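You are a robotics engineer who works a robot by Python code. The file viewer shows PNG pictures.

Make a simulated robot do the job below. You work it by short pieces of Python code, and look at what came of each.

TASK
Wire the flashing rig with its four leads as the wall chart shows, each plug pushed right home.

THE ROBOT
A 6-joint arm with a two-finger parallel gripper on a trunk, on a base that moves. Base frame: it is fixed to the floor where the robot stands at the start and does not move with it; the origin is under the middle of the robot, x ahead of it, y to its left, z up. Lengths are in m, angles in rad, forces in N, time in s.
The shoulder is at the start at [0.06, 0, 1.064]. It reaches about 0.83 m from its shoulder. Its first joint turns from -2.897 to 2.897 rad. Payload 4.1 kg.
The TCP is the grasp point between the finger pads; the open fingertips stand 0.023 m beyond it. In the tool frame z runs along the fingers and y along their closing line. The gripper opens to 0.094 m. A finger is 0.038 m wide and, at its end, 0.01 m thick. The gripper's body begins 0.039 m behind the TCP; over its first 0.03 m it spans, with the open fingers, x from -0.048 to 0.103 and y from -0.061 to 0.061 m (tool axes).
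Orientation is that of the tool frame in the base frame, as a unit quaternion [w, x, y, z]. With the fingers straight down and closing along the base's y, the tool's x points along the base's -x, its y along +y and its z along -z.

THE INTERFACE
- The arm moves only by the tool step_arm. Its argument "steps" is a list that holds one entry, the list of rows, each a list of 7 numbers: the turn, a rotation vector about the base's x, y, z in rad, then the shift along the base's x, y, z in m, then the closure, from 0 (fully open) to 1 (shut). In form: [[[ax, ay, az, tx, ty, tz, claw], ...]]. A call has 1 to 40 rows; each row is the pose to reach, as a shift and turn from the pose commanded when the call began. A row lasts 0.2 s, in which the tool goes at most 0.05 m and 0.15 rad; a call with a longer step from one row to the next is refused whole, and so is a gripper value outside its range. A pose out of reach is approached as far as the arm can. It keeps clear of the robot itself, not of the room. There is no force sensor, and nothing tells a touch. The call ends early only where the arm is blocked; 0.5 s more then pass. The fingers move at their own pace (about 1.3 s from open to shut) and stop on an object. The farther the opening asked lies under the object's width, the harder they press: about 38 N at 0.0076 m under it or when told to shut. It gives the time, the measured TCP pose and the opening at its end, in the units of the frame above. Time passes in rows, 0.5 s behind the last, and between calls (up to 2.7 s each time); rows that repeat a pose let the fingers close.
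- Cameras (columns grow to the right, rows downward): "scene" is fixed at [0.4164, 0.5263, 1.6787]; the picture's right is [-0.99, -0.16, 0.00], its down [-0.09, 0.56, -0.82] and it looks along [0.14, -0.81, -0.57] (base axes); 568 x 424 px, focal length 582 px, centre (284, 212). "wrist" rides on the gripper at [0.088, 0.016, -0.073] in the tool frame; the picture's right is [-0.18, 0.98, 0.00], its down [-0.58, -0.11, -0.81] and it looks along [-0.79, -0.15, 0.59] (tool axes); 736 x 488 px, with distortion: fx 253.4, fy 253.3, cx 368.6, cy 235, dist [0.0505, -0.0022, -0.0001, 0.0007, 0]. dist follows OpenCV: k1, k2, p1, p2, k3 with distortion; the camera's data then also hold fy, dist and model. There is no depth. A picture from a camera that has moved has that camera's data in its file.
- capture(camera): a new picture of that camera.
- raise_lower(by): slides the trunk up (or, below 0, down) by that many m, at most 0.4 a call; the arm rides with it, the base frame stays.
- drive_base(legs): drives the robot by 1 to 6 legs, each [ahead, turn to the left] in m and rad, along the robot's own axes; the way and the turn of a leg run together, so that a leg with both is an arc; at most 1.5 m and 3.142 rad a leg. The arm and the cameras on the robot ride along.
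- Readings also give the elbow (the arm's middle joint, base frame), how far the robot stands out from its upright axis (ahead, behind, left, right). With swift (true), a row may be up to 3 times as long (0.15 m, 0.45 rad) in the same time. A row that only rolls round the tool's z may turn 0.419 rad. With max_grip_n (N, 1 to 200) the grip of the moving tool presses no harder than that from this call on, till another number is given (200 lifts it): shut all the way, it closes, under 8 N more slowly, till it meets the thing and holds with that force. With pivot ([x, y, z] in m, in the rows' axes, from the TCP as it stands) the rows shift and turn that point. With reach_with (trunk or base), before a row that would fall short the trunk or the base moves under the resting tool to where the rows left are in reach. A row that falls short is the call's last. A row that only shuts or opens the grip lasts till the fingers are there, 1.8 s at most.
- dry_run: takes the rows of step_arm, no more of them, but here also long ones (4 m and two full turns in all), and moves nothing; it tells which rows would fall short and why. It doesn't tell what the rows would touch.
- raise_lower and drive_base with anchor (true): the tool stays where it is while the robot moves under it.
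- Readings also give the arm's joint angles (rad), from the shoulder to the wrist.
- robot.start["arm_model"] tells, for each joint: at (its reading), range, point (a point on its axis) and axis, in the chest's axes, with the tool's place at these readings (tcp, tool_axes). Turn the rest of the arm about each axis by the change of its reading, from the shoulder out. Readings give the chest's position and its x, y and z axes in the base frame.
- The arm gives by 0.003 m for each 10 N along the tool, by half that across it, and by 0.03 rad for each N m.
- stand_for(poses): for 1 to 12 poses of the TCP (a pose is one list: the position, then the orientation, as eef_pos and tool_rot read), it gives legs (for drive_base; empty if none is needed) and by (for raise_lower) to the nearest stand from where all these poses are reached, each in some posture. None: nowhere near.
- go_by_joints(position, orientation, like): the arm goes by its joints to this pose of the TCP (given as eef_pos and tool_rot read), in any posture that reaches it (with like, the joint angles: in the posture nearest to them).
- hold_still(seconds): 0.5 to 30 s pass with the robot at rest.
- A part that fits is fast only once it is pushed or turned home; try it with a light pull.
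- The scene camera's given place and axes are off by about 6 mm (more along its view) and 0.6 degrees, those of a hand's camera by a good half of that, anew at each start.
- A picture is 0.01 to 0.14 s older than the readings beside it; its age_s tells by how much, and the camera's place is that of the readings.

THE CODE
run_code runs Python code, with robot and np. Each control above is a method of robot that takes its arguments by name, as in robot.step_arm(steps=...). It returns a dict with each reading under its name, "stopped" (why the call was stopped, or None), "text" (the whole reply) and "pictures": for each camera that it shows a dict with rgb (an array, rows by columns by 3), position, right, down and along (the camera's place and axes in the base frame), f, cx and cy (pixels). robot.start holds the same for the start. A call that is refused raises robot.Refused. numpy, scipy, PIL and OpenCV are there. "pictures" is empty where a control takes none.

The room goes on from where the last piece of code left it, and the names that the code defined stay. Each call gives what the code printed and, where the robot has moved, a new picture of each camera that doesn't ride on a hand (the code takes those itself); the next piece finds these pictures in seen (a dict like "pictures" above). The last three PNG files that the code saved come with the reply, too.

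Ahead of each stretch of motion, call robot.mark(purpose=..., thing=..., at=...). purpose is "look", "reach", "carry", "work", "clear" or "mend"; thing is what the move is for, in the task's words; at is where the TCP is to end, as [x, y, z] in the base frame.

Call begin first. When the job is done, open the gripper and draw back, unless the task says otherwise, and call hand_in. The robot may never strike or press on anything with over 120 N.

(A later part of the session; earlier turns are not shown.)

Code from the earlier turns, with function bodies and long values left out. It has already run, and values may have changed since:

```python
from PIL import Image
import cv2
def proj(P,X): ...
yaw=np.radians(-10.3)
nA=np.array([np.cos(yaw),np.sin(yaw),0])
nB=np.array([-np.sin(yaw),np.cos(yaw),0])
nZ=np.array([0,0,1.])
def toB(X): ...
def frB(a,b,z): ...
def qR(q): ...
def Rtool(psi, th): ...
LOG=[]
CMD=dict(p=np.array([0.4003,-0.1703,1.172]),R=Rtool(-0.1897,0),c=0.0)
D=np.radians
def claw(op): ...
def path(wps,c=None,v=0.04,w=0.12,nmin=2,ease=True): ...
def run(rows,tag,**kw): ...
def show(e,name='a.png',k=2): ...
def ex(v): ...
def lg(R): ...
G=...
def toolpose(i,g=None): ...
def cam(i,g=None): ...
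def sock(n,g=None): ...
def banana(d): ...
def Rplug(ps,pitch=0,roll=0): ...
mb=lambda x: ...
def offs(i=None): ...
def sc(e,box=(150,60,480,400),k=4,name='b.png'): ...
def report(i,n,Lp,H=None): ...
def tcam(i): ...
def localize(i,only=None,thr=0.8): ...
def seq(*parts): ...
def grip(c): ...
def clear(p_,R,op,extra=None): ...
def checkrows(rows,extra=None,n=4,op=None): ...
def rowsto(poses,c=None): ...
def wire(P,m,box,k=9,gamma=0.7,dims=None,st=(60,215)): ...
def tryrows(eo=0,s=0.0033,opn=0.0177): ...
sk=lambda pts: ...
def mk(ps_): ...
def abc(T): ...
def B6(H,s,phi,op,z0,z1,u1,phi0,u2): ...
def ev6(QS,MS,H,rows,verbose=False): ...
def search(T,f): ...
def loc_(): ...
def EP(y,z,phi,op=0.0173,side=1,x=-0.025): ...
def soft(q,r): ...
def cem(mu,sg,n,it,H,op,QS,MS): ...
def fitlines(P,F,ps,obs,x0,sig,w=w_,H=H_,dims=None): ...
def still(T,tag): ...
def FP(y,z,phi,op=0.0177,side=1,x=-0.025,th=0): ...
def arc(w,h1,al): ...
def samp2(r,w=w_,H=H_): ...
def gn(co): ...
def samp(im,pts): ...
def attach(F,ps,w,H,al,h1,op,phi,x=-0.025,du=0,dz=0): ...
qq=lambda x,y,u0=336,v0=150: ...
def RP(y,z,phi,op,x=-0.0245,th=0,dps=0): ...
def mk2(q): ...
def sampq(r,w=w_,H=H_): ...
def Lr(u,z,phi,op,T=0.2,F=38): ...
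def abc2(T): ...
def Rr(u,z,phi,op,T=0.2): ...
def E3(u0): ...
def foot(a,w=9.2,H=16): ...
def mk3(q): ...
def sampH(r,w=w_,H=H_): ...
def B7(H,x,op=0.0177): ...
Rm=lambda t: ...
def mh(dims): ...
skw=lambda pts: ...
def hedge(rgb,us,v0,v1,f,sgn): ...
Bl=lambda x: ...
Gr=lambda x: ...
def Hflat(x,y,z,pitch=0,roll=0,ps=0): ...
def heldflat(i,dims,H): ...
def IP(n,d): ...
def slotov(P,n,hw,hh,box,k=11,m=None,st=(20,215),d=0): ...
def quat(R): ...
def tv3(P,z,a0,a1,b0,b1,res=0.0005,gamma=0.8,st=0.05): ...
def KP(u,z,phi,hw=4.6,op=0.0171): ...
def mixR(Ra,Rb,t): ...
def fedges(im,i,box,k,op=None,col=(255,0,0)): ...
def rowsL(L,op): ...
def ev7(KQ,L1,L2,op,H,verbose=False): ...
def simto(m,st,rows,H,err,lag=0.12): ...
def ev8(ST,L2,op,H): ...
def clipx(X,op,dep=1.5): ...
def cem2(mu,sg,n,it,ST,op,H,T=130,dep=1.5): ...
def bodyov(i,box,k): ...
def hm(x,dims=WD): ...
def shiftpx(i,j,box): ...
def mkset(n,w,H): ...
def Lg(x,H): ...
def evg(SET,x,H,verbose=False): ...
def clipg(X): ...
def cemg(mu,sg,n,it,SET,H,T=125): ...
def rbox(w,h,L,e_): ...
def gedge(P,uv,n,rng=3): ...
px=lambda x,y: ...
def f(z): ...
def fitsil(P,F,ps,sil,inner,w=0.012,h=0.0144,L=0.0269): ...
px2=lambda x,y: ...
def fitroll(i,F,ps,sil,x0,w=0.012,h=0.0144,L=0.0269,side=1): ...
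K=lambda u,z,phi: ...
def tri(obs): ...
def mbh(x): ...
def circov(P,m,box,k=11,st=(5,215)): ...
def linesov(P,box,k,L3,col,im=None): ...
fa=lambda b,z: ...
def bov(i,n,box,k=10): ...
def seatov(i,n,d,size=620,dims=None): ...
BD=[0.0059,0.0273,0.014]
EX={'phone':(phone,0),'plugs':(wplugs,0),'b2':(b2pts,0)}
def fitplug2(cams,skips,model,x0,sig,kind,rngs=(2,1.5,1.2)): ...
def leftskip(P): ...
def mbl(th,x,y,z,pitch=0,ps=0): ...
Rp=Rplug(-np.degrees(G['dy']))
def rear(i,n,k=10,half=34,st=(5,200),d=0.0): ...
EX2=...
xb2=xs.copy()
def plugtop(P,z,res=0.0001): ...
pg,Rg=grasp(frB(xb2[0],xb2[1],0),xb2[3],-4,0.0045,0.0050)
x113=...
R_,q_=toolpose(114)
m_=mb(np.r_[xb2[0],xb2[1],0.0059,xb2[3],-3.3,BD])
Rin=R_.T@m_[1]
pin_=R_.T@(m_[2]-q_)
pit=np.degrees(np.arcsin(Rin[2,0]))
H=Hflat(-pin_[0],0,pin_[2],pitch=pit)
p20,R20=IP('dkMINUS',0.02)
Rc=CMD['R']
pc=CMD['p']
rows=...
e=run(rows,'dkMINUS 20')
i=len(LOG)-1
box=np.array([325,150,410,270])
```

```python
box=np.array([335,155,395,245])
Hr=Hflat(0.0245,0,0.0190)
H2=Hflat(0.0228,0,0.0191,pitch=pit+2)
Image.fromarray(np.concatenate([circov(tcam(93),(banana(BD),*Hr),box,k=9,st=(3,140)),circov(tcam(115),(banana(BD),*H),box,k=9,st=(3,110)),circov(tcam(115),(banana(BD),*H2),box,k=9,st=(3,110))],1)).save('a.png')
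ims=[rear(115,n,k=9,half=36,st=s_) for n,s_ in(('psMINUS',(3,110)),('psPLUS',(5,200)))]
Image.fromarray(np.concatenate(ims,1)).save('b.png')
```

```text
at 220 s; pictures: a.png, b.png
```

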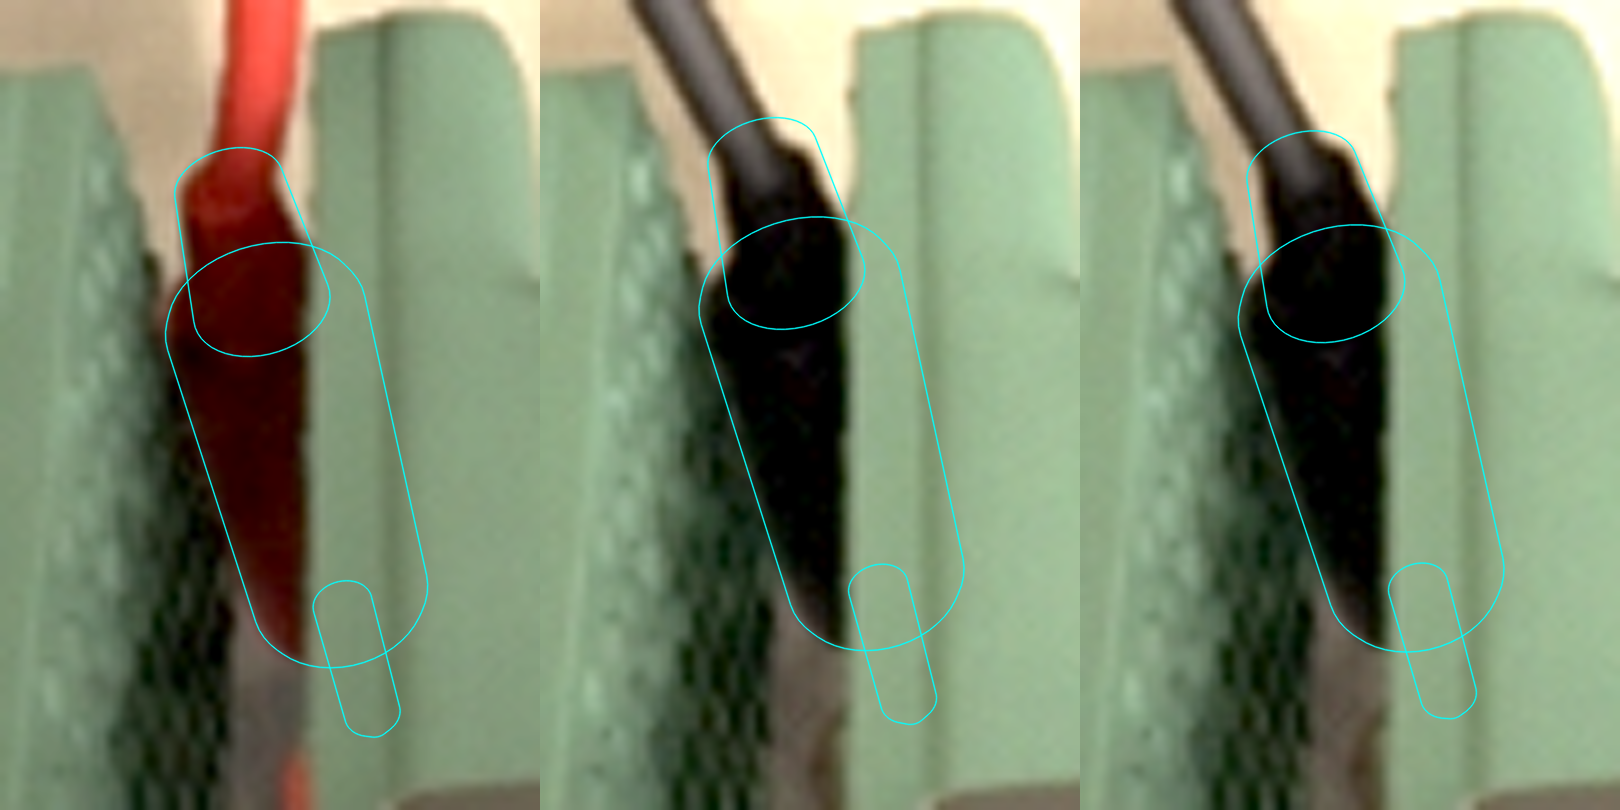

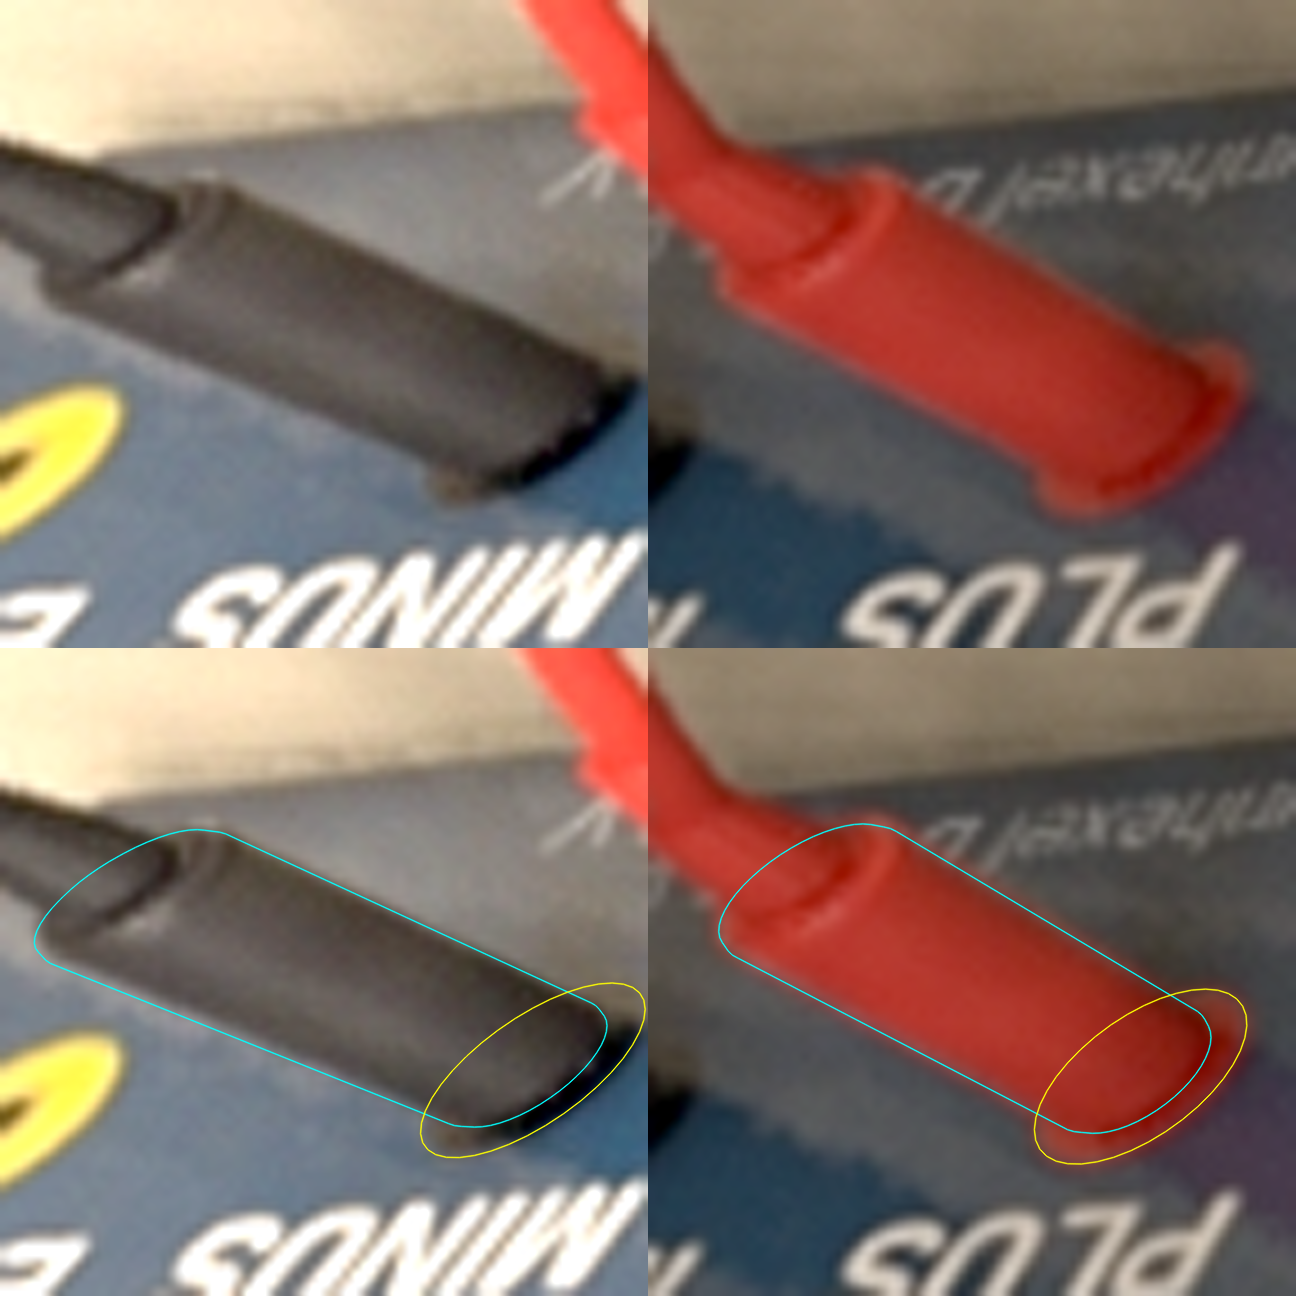

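```python
H=Hflat(0.0228,0,0.0191,pitch=pit+1.8)
o=offs(115);report(115,'dkMINUS',0.014,H)
robot.mark(purpose='work',thing='black lead\'s second plug into DOCK MINUS',at=IP('dkMINUS',0.0)[0].tolist())
rows=rowsto([IP('dkMINUS',d) for d in(0.0178,0.0153,0.0129,0.0104,0.008)])
e=run(rows,'b2 feed');i=len(LOG)-1
localize(i,['EARTH','TEST']);report(i,'dkMINUS',0.014,H)
box=np.array([335,155,395,255]);Image.fromarray(np.concatenate([circov(tcam(j),(banana(BD),*H),box,k=8,st=(3,100)) for j in(115,i)],1)).save('a.png')
```

```text
view 115 shoulder-sock mm [-19.94   0.62   0.3 ] tip-sock [-5.94  0.57 -0.04] roll,pitch(down+),yaw [-0.04  1.41  0.1 ] | tool-cmd [-1.14 -0.97  0.13] [ 5.7 -2.5 -3.2]
116 b2 feed rows 5 t 221.0 stopped None cmd [ 0.7281 -0.4259  0.8594] err mm [-1.8 -1.9 -0.6] rot mrad [ 2.8  4.4 -2.5] open 0.0102 trunk [-0.492, 0.098]
loc 116 specks 10 [] corr [0.  0.  0.5 0.1 0.8 0.7] med px 0.2
view 116 shoulder-sock mm [-8.94 -0.03 -0.13] tip-sock [ 5.05 -0.08 -0.25] roll,pitch(down+),yaw [-0.16  0.49  0.06] | tool-cmd [-1.93 -1.02  0.19] [ 3.   6.  -2.1]
at 221 s; pictures: scene, a.png
```

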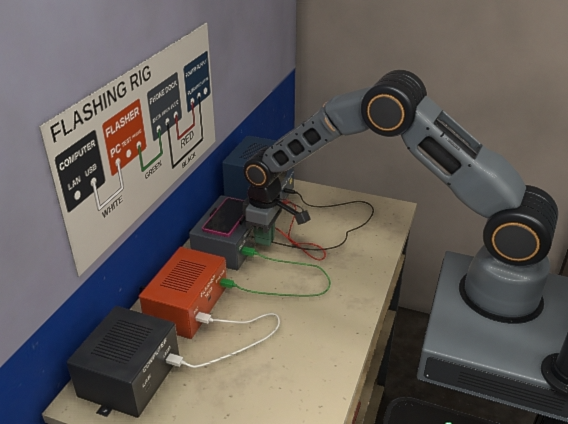

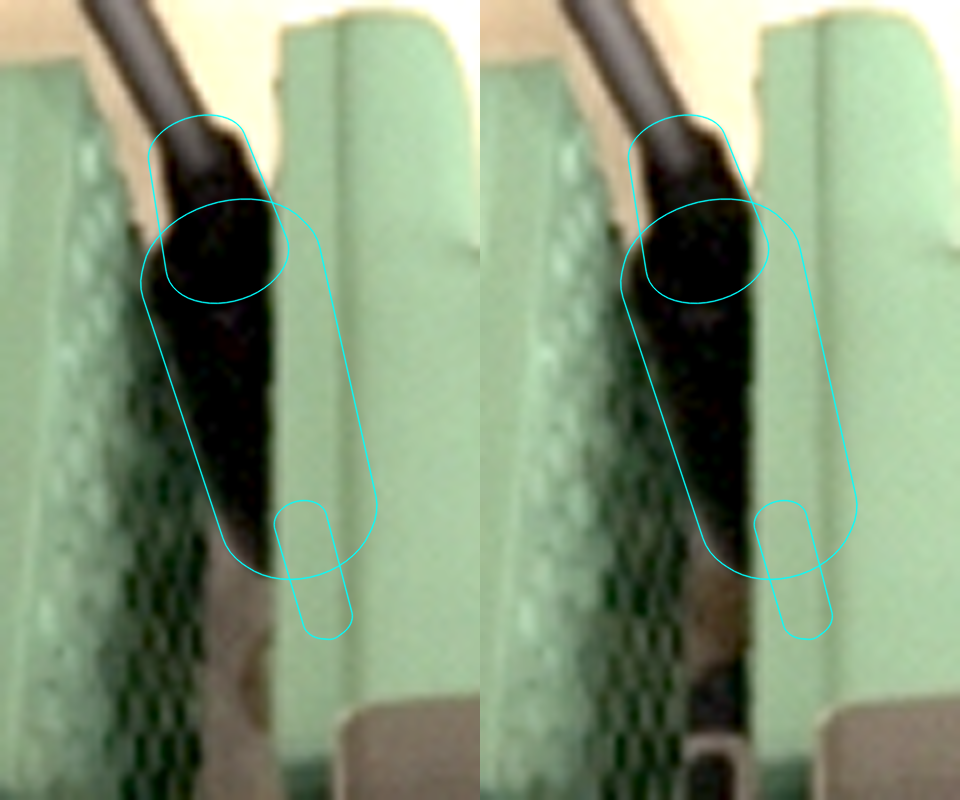

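```python
rows=rowsto([IP('dkMINUS',d) for d in(0.005,0.002,-0.001,-0.0038,-0.0058)])
e=run(rows,'b2 push');i=len(LOG)-1
localize(i,['EARTH','TEST']);report(i,'dkMINUS',0.014,H)
box=np.array([335,155,395,255]);Image.fromarray(np.concatenate([circov(tcam(j),(banana(BD),*H),box,k=8,st=(3,100)) for j in(116,i)],1)).save('a.png')
R_,q_=toolpose(i);print({k:round(1000*v,1) for k,v in clear(q_,R_,0.0102,{'phone':EX['phone']}).items() if v<0.015})
```

```text
117 b2 push rows 5 t 222.2 stopped None cmd [ 0.7419 -0.426   0.8594] err mm [-7.7 -0.2 -0.3] rot mrad [ 5.6 18.7 -2.5] open 0.0102 trunk [-0.492, 0.098]
loc 117 specks 7 [] corr [-0.8  0.6  1.8 -0.3 -0.2  1.1] med px 0.15
view 117 shoulder-sock mm [-1.11  0.18  0.25] tip-sock [12.89  0.14 -0.07] roll,pitch(down+),yaw [-0.07  1.31  0.14] | tool-cmd [-7.62 -0.8   0.9 ] [ 4.6 20.3 -0.8]
{('rail', 'phone'): 14.2, ('block', 'phone'): 11.1, ('fingers', 'dock'): 4.7}
at 222 s; pictures: scene, a.png
```

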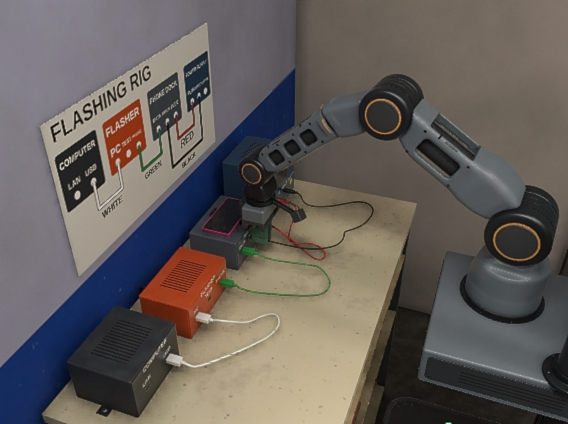

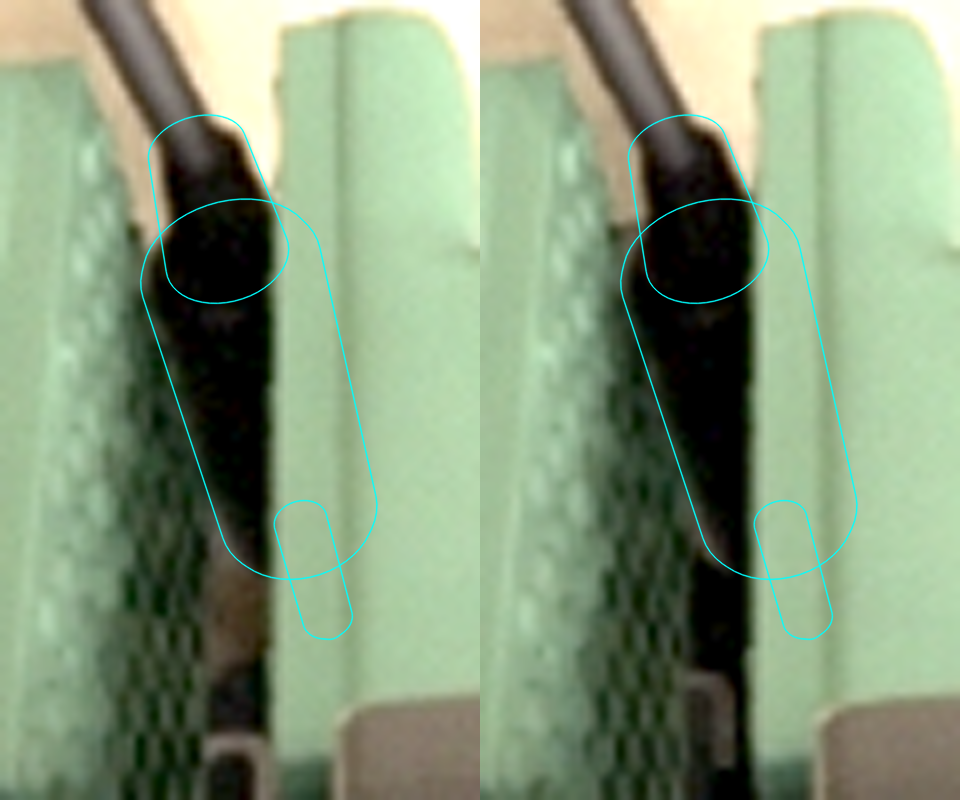

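```python
for j,Hh,n in((95,Hr,'dkPLUS'),(96,Hr,'dkPLUS'),(116,H,'dkMINUS'),(117,H,'dkMINUS')):
    r_=LOG[j]['r'];Rt=qR(r_['tool_rot']);print(j,'raw shoulder',np.round(1000*toB(np.array(r_['eef_pos'])+Rt@Hh[1]-sock(n)),2))
def facemap(P,b0,b1,z0,z1,res=0.0002,da=0.0):
    bb=np.arange(b1,b0,-res);zz=np.arange(z1,z0,-res);Bm,Zm=np.meshgrid(bb,zz)
    s0=sock('dkMINUS');a0=toB(s0)[0];bs=toB(s0)[1]
    X=(a0+da+G['dy']*(Bm-bs))[...,None]*nA+Bm[...,None]*nB+Zm[...,None]*nZ
    uv=proj(P,X.reshape(-1,3)).reshape(*Bm.shape,2).astype(np.float32)
    return cv2.remap(P['rgb'],uv[...,0],uv[...,1],cv2.INTER_CUBIC)
ims=[(255*np.clip(facemap(cam(j),-0.52,-0.335,0.795,0.875)/170.,0,1)**0.8).astype(np.uint8) for j in(88,93,95,115,116,117)]
Image.fromarray(np.concatenate([np.concatenate(ims[:3],0),np.concatenate(ims[3:],0)],1)).save('a.png')
show(LOG[117],'c.png')
```

```text
95 raw shoulder [-0.14 -0.17  0.07]
96 raw shoulder [-0.1  -0.09  0.03]
116 raw shoulder [-8.8  -0.92 -0.85]
117 raw shoulder [-1.14  0.78 -0.87]
at 222 s; pictures: a.png, c.png
```

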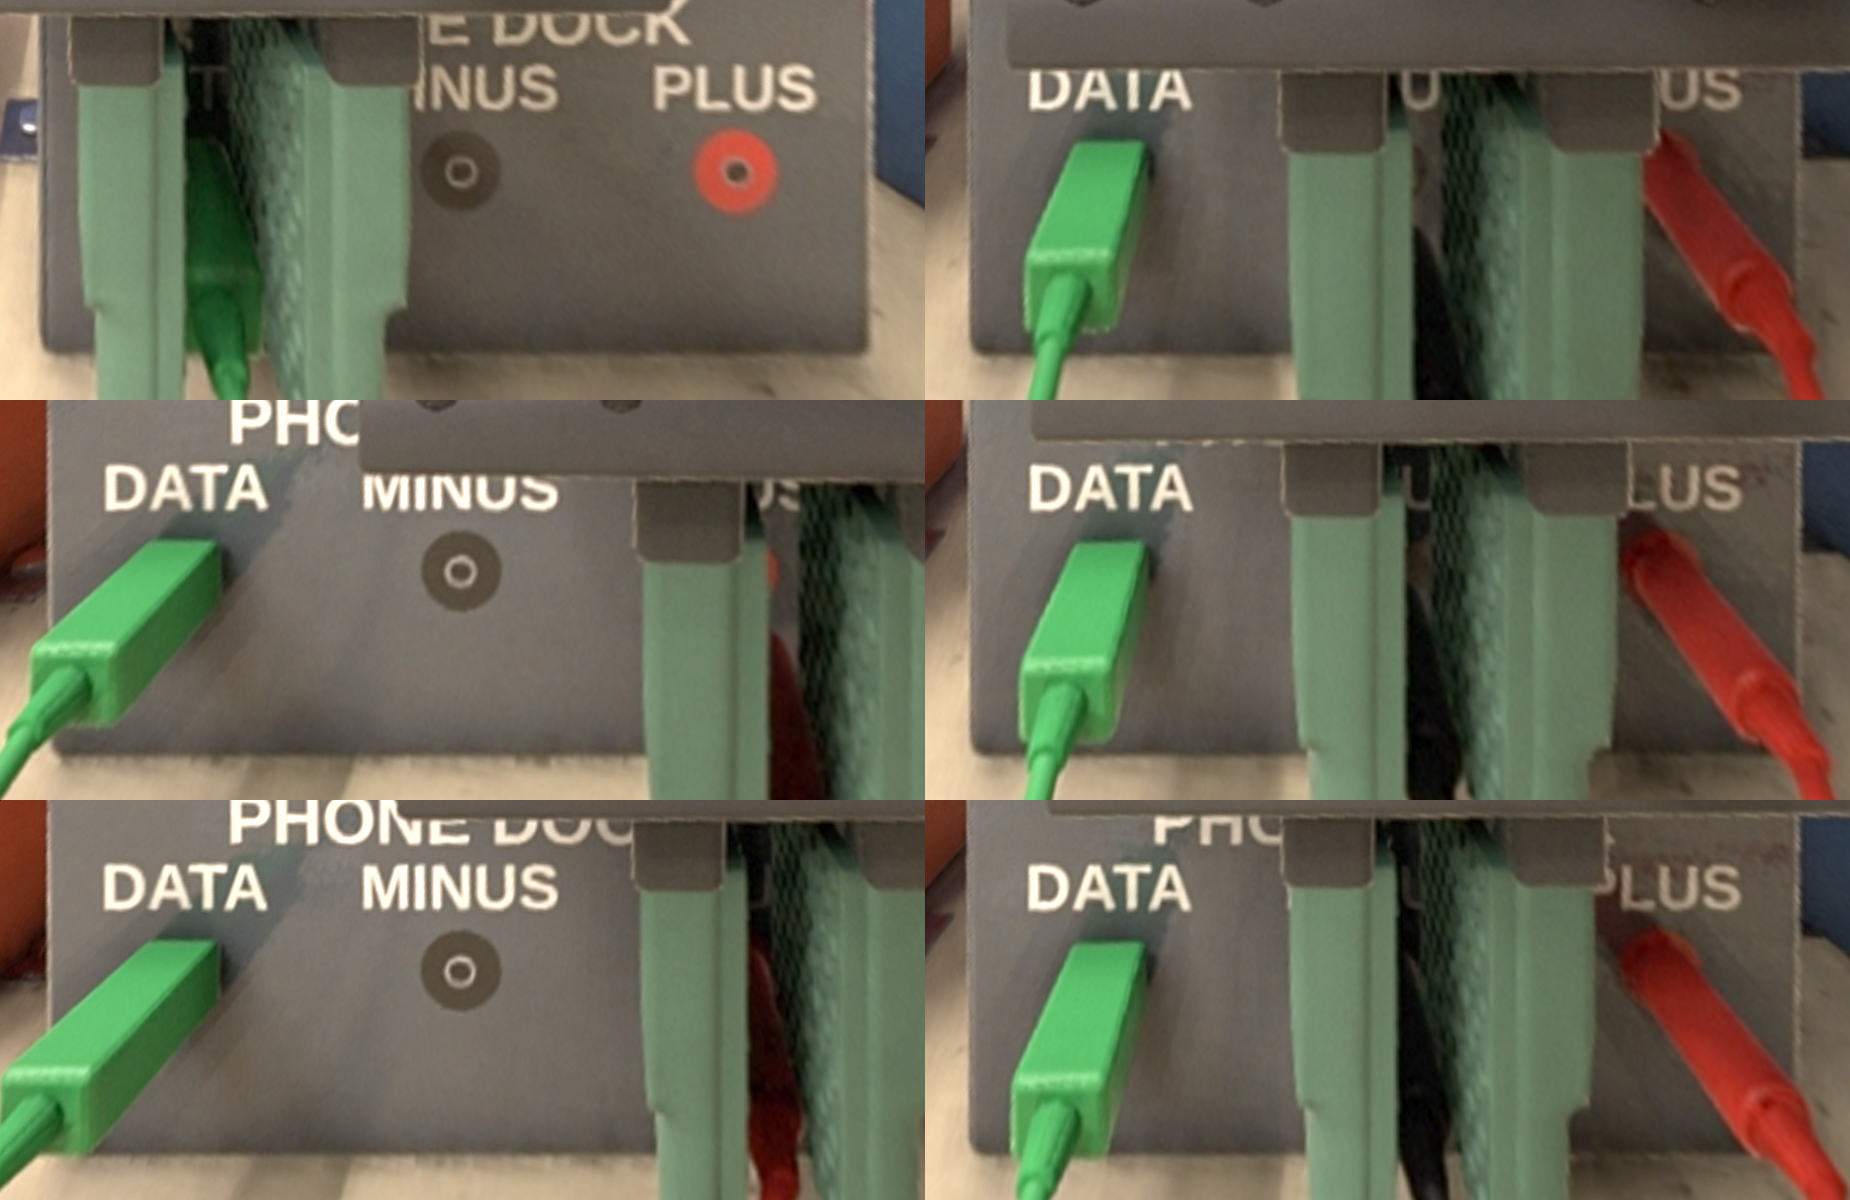

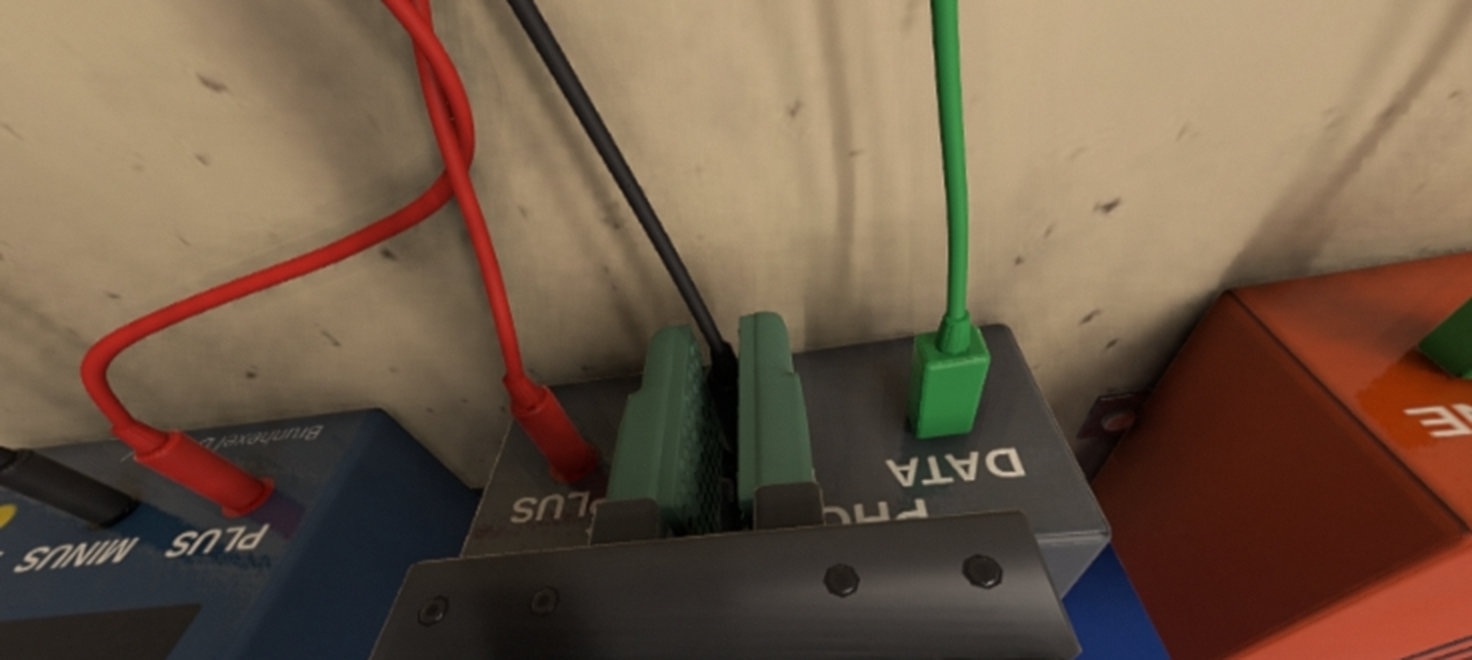

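```python
def IPp(n,d,dp):
    p_,R_=IP(n,d);c_=sock(n)-nA*d-o[0];Q=ex(nB*D(dp))
    return c_+Q@(p_-c_),Q@R_
rows=rowsto([IPp('dkMINUS',-0.0066,-0.5),IPp('dkMINUS',-0.0077,-0.8)]);print(np.round(rows*1000,1))
e=run(rows,'b2 push2');i=len(LOG)-1
localize(i,['EARTH','TEST']);report(i,'dkMINUS',0.014,H)
r_=LOG[i]['r'];Rt=qR(r_['tool_rot']);print('raw shoulder',np.round(1000*toB(np.array(r_['eef_pos'])+Rt@H[1]-sock('dkMINUS')),2))
box=np.array([335,155,395,255]);Image.fromarray(np.concatenate([circov(tcam(j),(banana(BD),*H),box,k=8,st=(3,100)) for j in(117,i)],1)).save('a.png')
```

```text
[[  -1.6   -8.6    0.     0.6   -0.1   -0.2 1000. ]
 [  -2.5  -13.7    0.     1.6   -0.3   -0.3 1000. ]]
118 b2 push2 rows 2 t 222.6 stopped None cmd [ 0.7436 -0.426   0.859 ] err mm [-9.5 -0.2 -0.2] rot mrad [ 6.1 26.7 -2.4] open 0.0102 trunk [-0.492, 0.098]
loc 118 specks 8 [] corr [-0.2  0.2  2.5 -0.1 -0.4  0.8] med px 0.17
view 118 shoulder-sock mm [-1.18  0.06  0.22] tip-sock [12.82  0.03  0.02] roll,pitch(down+),yaw [0.1  0.83 0.18] | tool-cmd [-9.49 -0.98  1.01] [ 7.4 26.  -0. ]
raw shoulder [-1.22  0.75 -1.04]
at 223 s; pictures: scene, a.png
```

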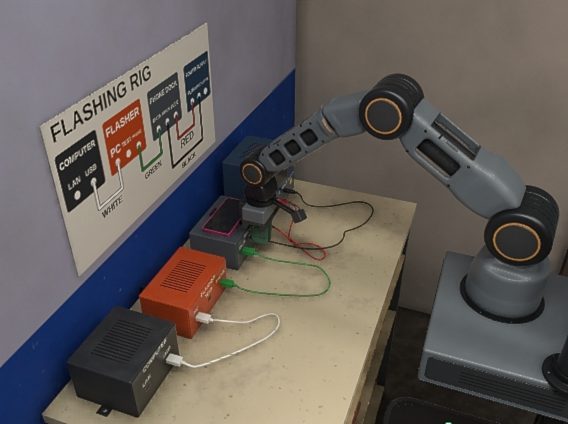

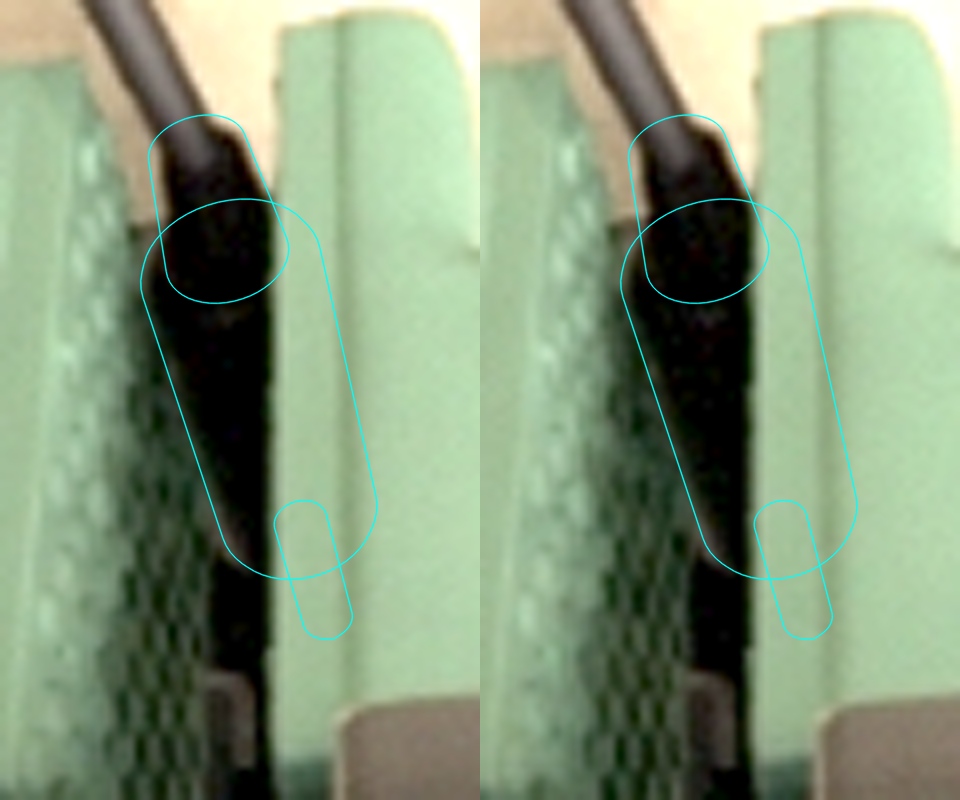

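```python
rows=rowsto([IPp('dkMINUS',-0.0045,-0.4),IPp('dkMINUS',-0.0012,0.1),IPp('dkMINUS',0.001,0.4),IPp('dkMINUS',0.0023,0.5)])
e=run(rows,'b2 pull');i=len(LOG)-1
localize(i,['EARTH','TEST']);report(i,'dkMINUS',0.014,H)
r_=LOG[i]['r'];Rt=qR(r_['tool_rot']);print('raw shoulder',np.round(1000*toB(np.array(r_['eef_pos'])+Rt@H[1]-sock('dkMINUS')),2))
box=np.array([335,155,395,255]);Image.fromarray(np.concatenate([circov(tcam(j),(banana(BD),*H),box,k=8,st=(3,100)) for j in(118,i)],1)).save('a.png')
```

```text
119 b2 pull rows 4 t 223.7 stopped None cmd [ 0.734  -0.426   0.8596] err mm [-0.1 -0.2 -0.9] rot mrad [ 2.5 -0.3 -0.5] open 0.0102 trunk [-0.492, 0.098]
loc 119 specks 11 [] corr [ 0.7  0.3  0.2 -0.8 -0.5  0.5] med px 0.23
view 119 shoulder-sock mm [-1.07 -0.06  0.  ] tip-sock [12.93 -0.11 -0.16] roll,pitch(down+),yaw [-0.08  0.66  0.09] | tool-cmd [ 0.14 -1.06  0.2 ] [ 4.4  0.3 -1.6]
raw shoulder [-1.25  0.81 -1.04]
at 224 s; pictures: scene, a.png
```

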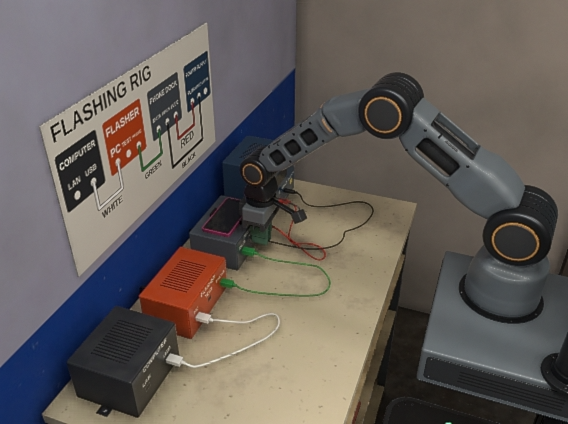

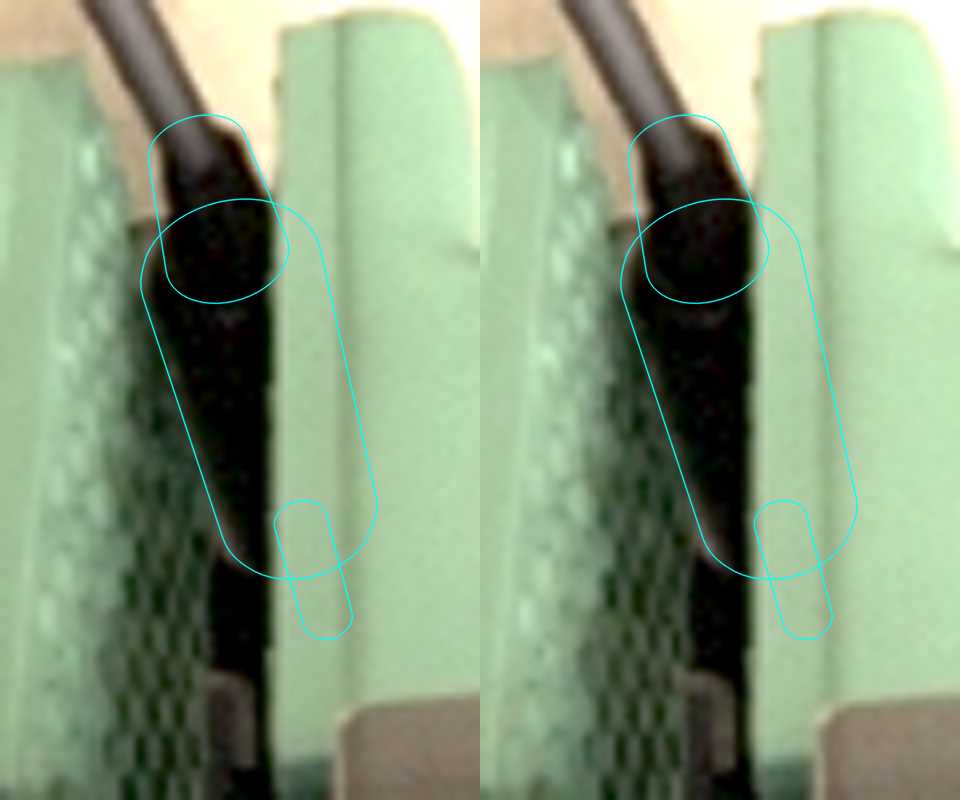

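```python
box=np.array([340,160,390,240])
for j in (96,119): localize(j,['dkMINUS'] if j==96 else ['EARTH'])
avw=np.mean([robot.capture(camera='wrist')['pictures']['wrist']['rgb'].astype(float) for _ in range(8)],0)
P119=dict(cam(119),rgb=avw)
ims=[circov(cam(96),(banana(BD),Rp,sock('dkPLUS')),box,k=11,st=(3,120)),circov(P119,(banana(BD),Rp,sock('dkMINUS')),box,k=11,st=(2,60)),circov(P119,(banana(BD),Rp,sock('dkMINUS')-nA*0.0015),box,k=11,st=(2,60))]
Image.fromarray(np.concatenate(ims,1)).save('a.png')
Image.fromarray(np.concatenate([wire(cam(96),None,box,k=11,st=(3,120)),wire(P119,None,box,k=11,st=(0,35))],1)).save('b.png')
```

```text
loc 96 specks 12 ['dkMINUS'] corr [ 1.9 -0.   1.4  0.2  0.7 -0. ] med px 0.14
loc 119 specks 11 [] corr [ 0.7  0.3  0.2 -0.8 -0.5  0.5] med px 0.23
at 224 s; pictures: a.png, b.png
```

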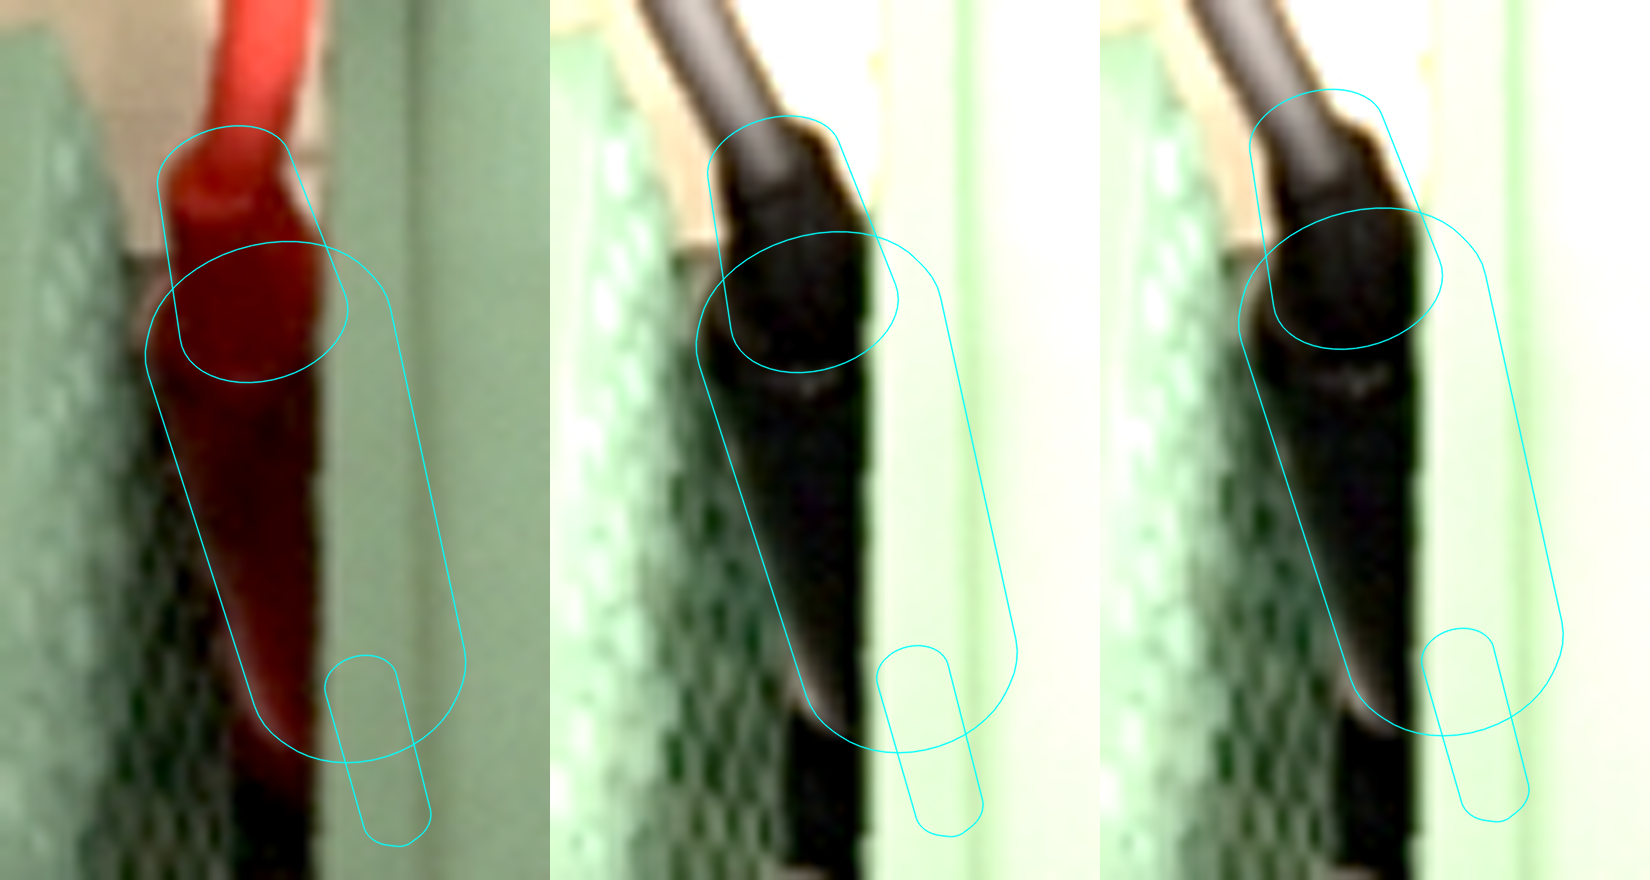

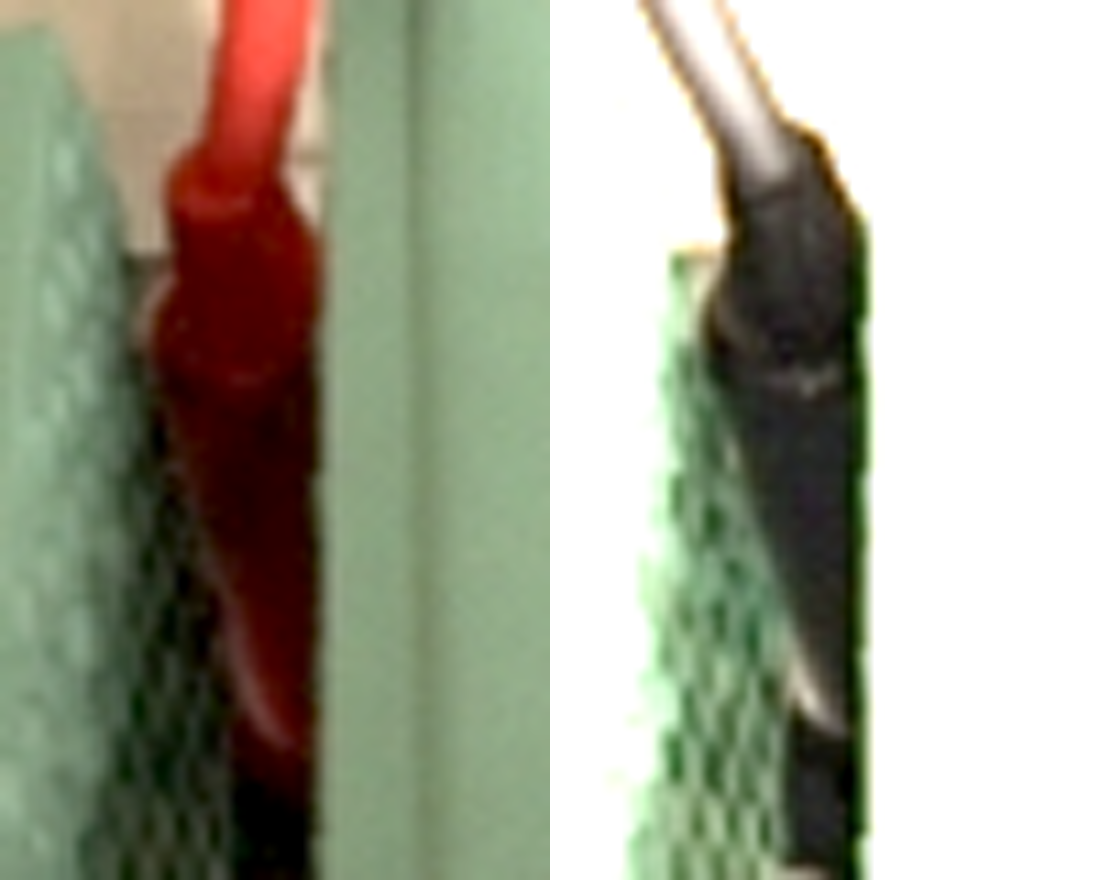

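```python
robot.mark(purpose='clear',thing='black lead\'s plug in DOCK MINUS',at=CMD['p'].tolist())
e=run(seq(grip(claw(0.030))),'b2 release');i=len(LOG)-1
localize(i,['EARTH'])
avw=np.mean([robot.capture(camera='wrist')['pictures']['wrist']['rgb'].astype(float) for _ in range(8)],0)
Pw=dict(cam(i),rgb=avw);box=np.array([340,160,400,245]);t=np.linspace(0,2*np.pi,40);cc=np.outer(np.cos(t),nB)+np.outer(np.sin(t),nZ)
ims=[]
for P_,n,st_ in((cam(97),'dkPLUS',(3,130)),(Pw,'dkMINUS',(2,70))):
    im=circov(P_,([banana(BD)[0]],Rp,sock(n)),box,k=7,st=st_);linesov(P_,box,7,[sock(n)+0.0082*cc],(255,255,0),im)
    ims+=[wire(P_,None,box,k=7,st=st_),im]
Image.fromarray(np.concatenate(ims,1)).save('a.png')
```

```text
120 b2 release rows 1 t 224.5 stopped None cmd [ 0.734  -0.426   0.8596] err mm [-1.5 -1.1  0.2] rot mrad [ 2.7 -2.3 -0.5] open 0.0306 trunk [-0.492, 0.098]
loc 120 specks 10 [] corr [0.6 0.1 0.9 0.4 0.  0.2] med px 0.26
at 225 s; pictures: scene, a.png
```

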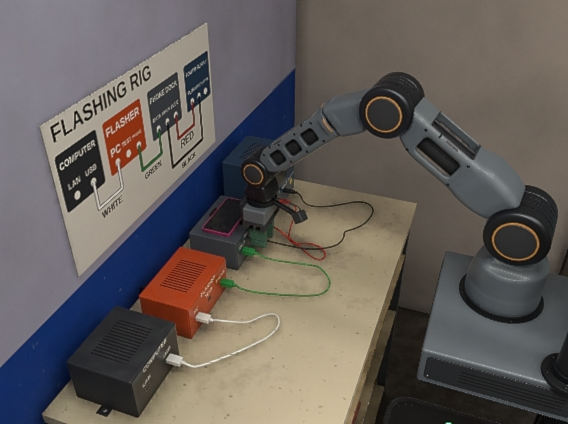

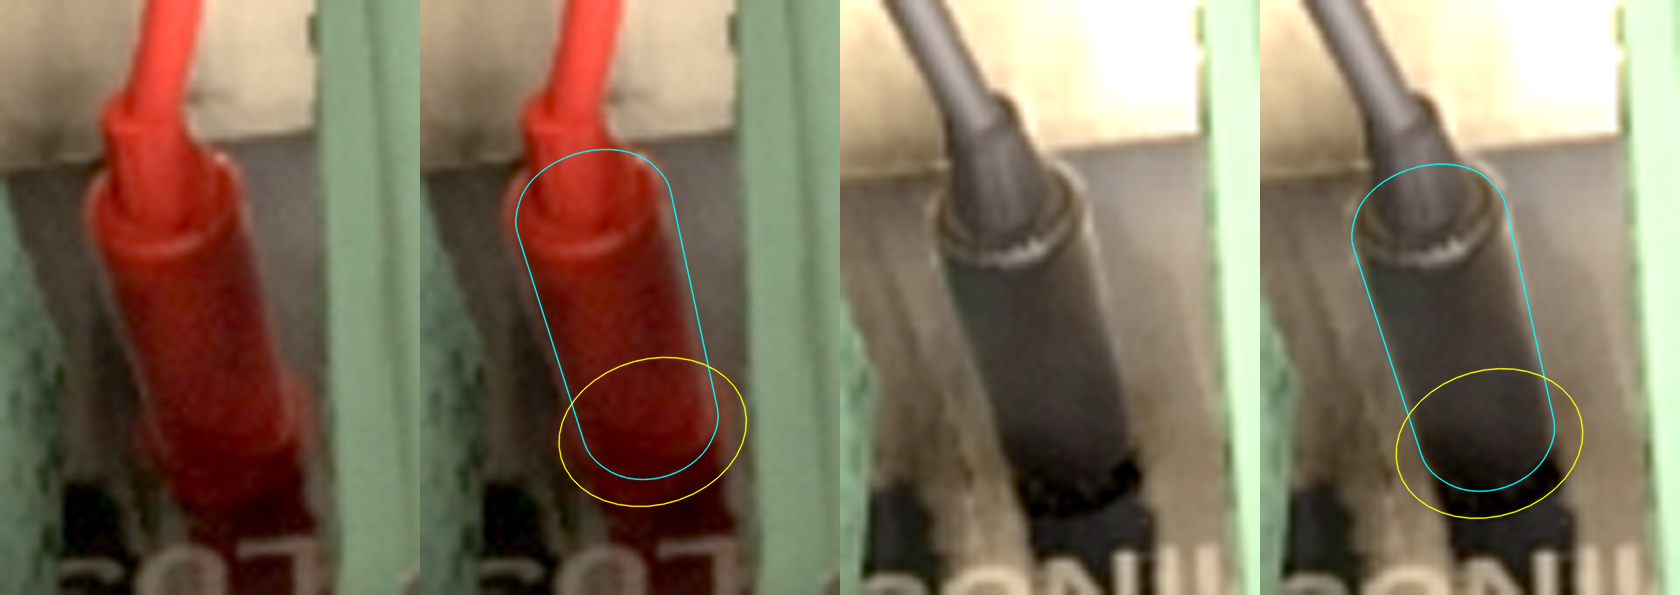

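```python
Rc=CMD['R'];pc=CMD['p'];end=frB(0.60,-0.37,0.99)
robot.mark(purpose='clear',thing='the wired rig',at=end.tolist())
rows=path([(pc+frB(-0.004,0,0.032),Rc),(frB(0.69,-0.415,0.935),Rc),(end,Rtool(yaw,D(4)))],v=0.03)
zs=np.array([(CMD['p']+r_[3:6])[2] for r_ in rows]);k0=int(np.argmax(zs>0.885))
rows[:,6]=[CMD['c'] if k<=k0 else CMD['c']*max(0,1-(k-k0)/3) for k in range(len(rows))]
print(np.round([np.r_[toB(CMD['p']+r_[3:6]),r_[6]] for r_ in rows],3))
EX2['b2']=(np.array([sock('dkMINUS')-nA*d for d in np.arange(0,0.036,0.003)]),0.006)
checkrows(rows,extra=EX2,n=6)
t_=robot.dry_run(steps=[rows.tolist()])['text'];print(t_)
if 'every row' in t_:
    e=run(rows,'clear');i=len(LOG)-1;localize(i,['EARTH','TEST'])
    show(e,'c.png');sc(e,(30,100,430,424),4,'b.png')
```

```text
[[ 0.734 -0.426  0.869  0.681]
 [ 0.73  -0.426  0.892  0.681]
 [ 0.714 -0.422  0.915  0.454]
 [ 0.691 -0.415  0.934  0.227]
 [ 0.67  -0.407  0.951  0.   ]
 [ 0.647 -0.397  0.966  0.   ]
 [ 0.624 -0.384  0.98   0.   ]
 [ 0.606 -0.373  0.988  0.   ]
 [ 0.6   -0.37   0.99   0.   ]]
clearance mm [(('fingers', 'dock'), 5.3), (('fingers', 'b2'), 8.9), (('rail', 'phone'), 19.7), (('block', 'phone'), 20.2), (('fingers', 'phone'), 20.5), (('fingers', 'plugs'), 22.0)]
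every row is in reach
121 clear rows 9 t 226.8 stopped None cmd [ 0.6  -0.37  0.99] err mm [ 0.5 -1.4  1.3] rot mrad [ 0.1  3.5 -4.6] open 0.0936 trunk [-0.492, 0.098]
loc 121 specks 22 ['EARTH', 'TEST'] corr [-1.  -0.4 -0.1  0.2  0.9 -0.3] med px 0.12
at 227 s; pictures: scene, c.png, b.png
```

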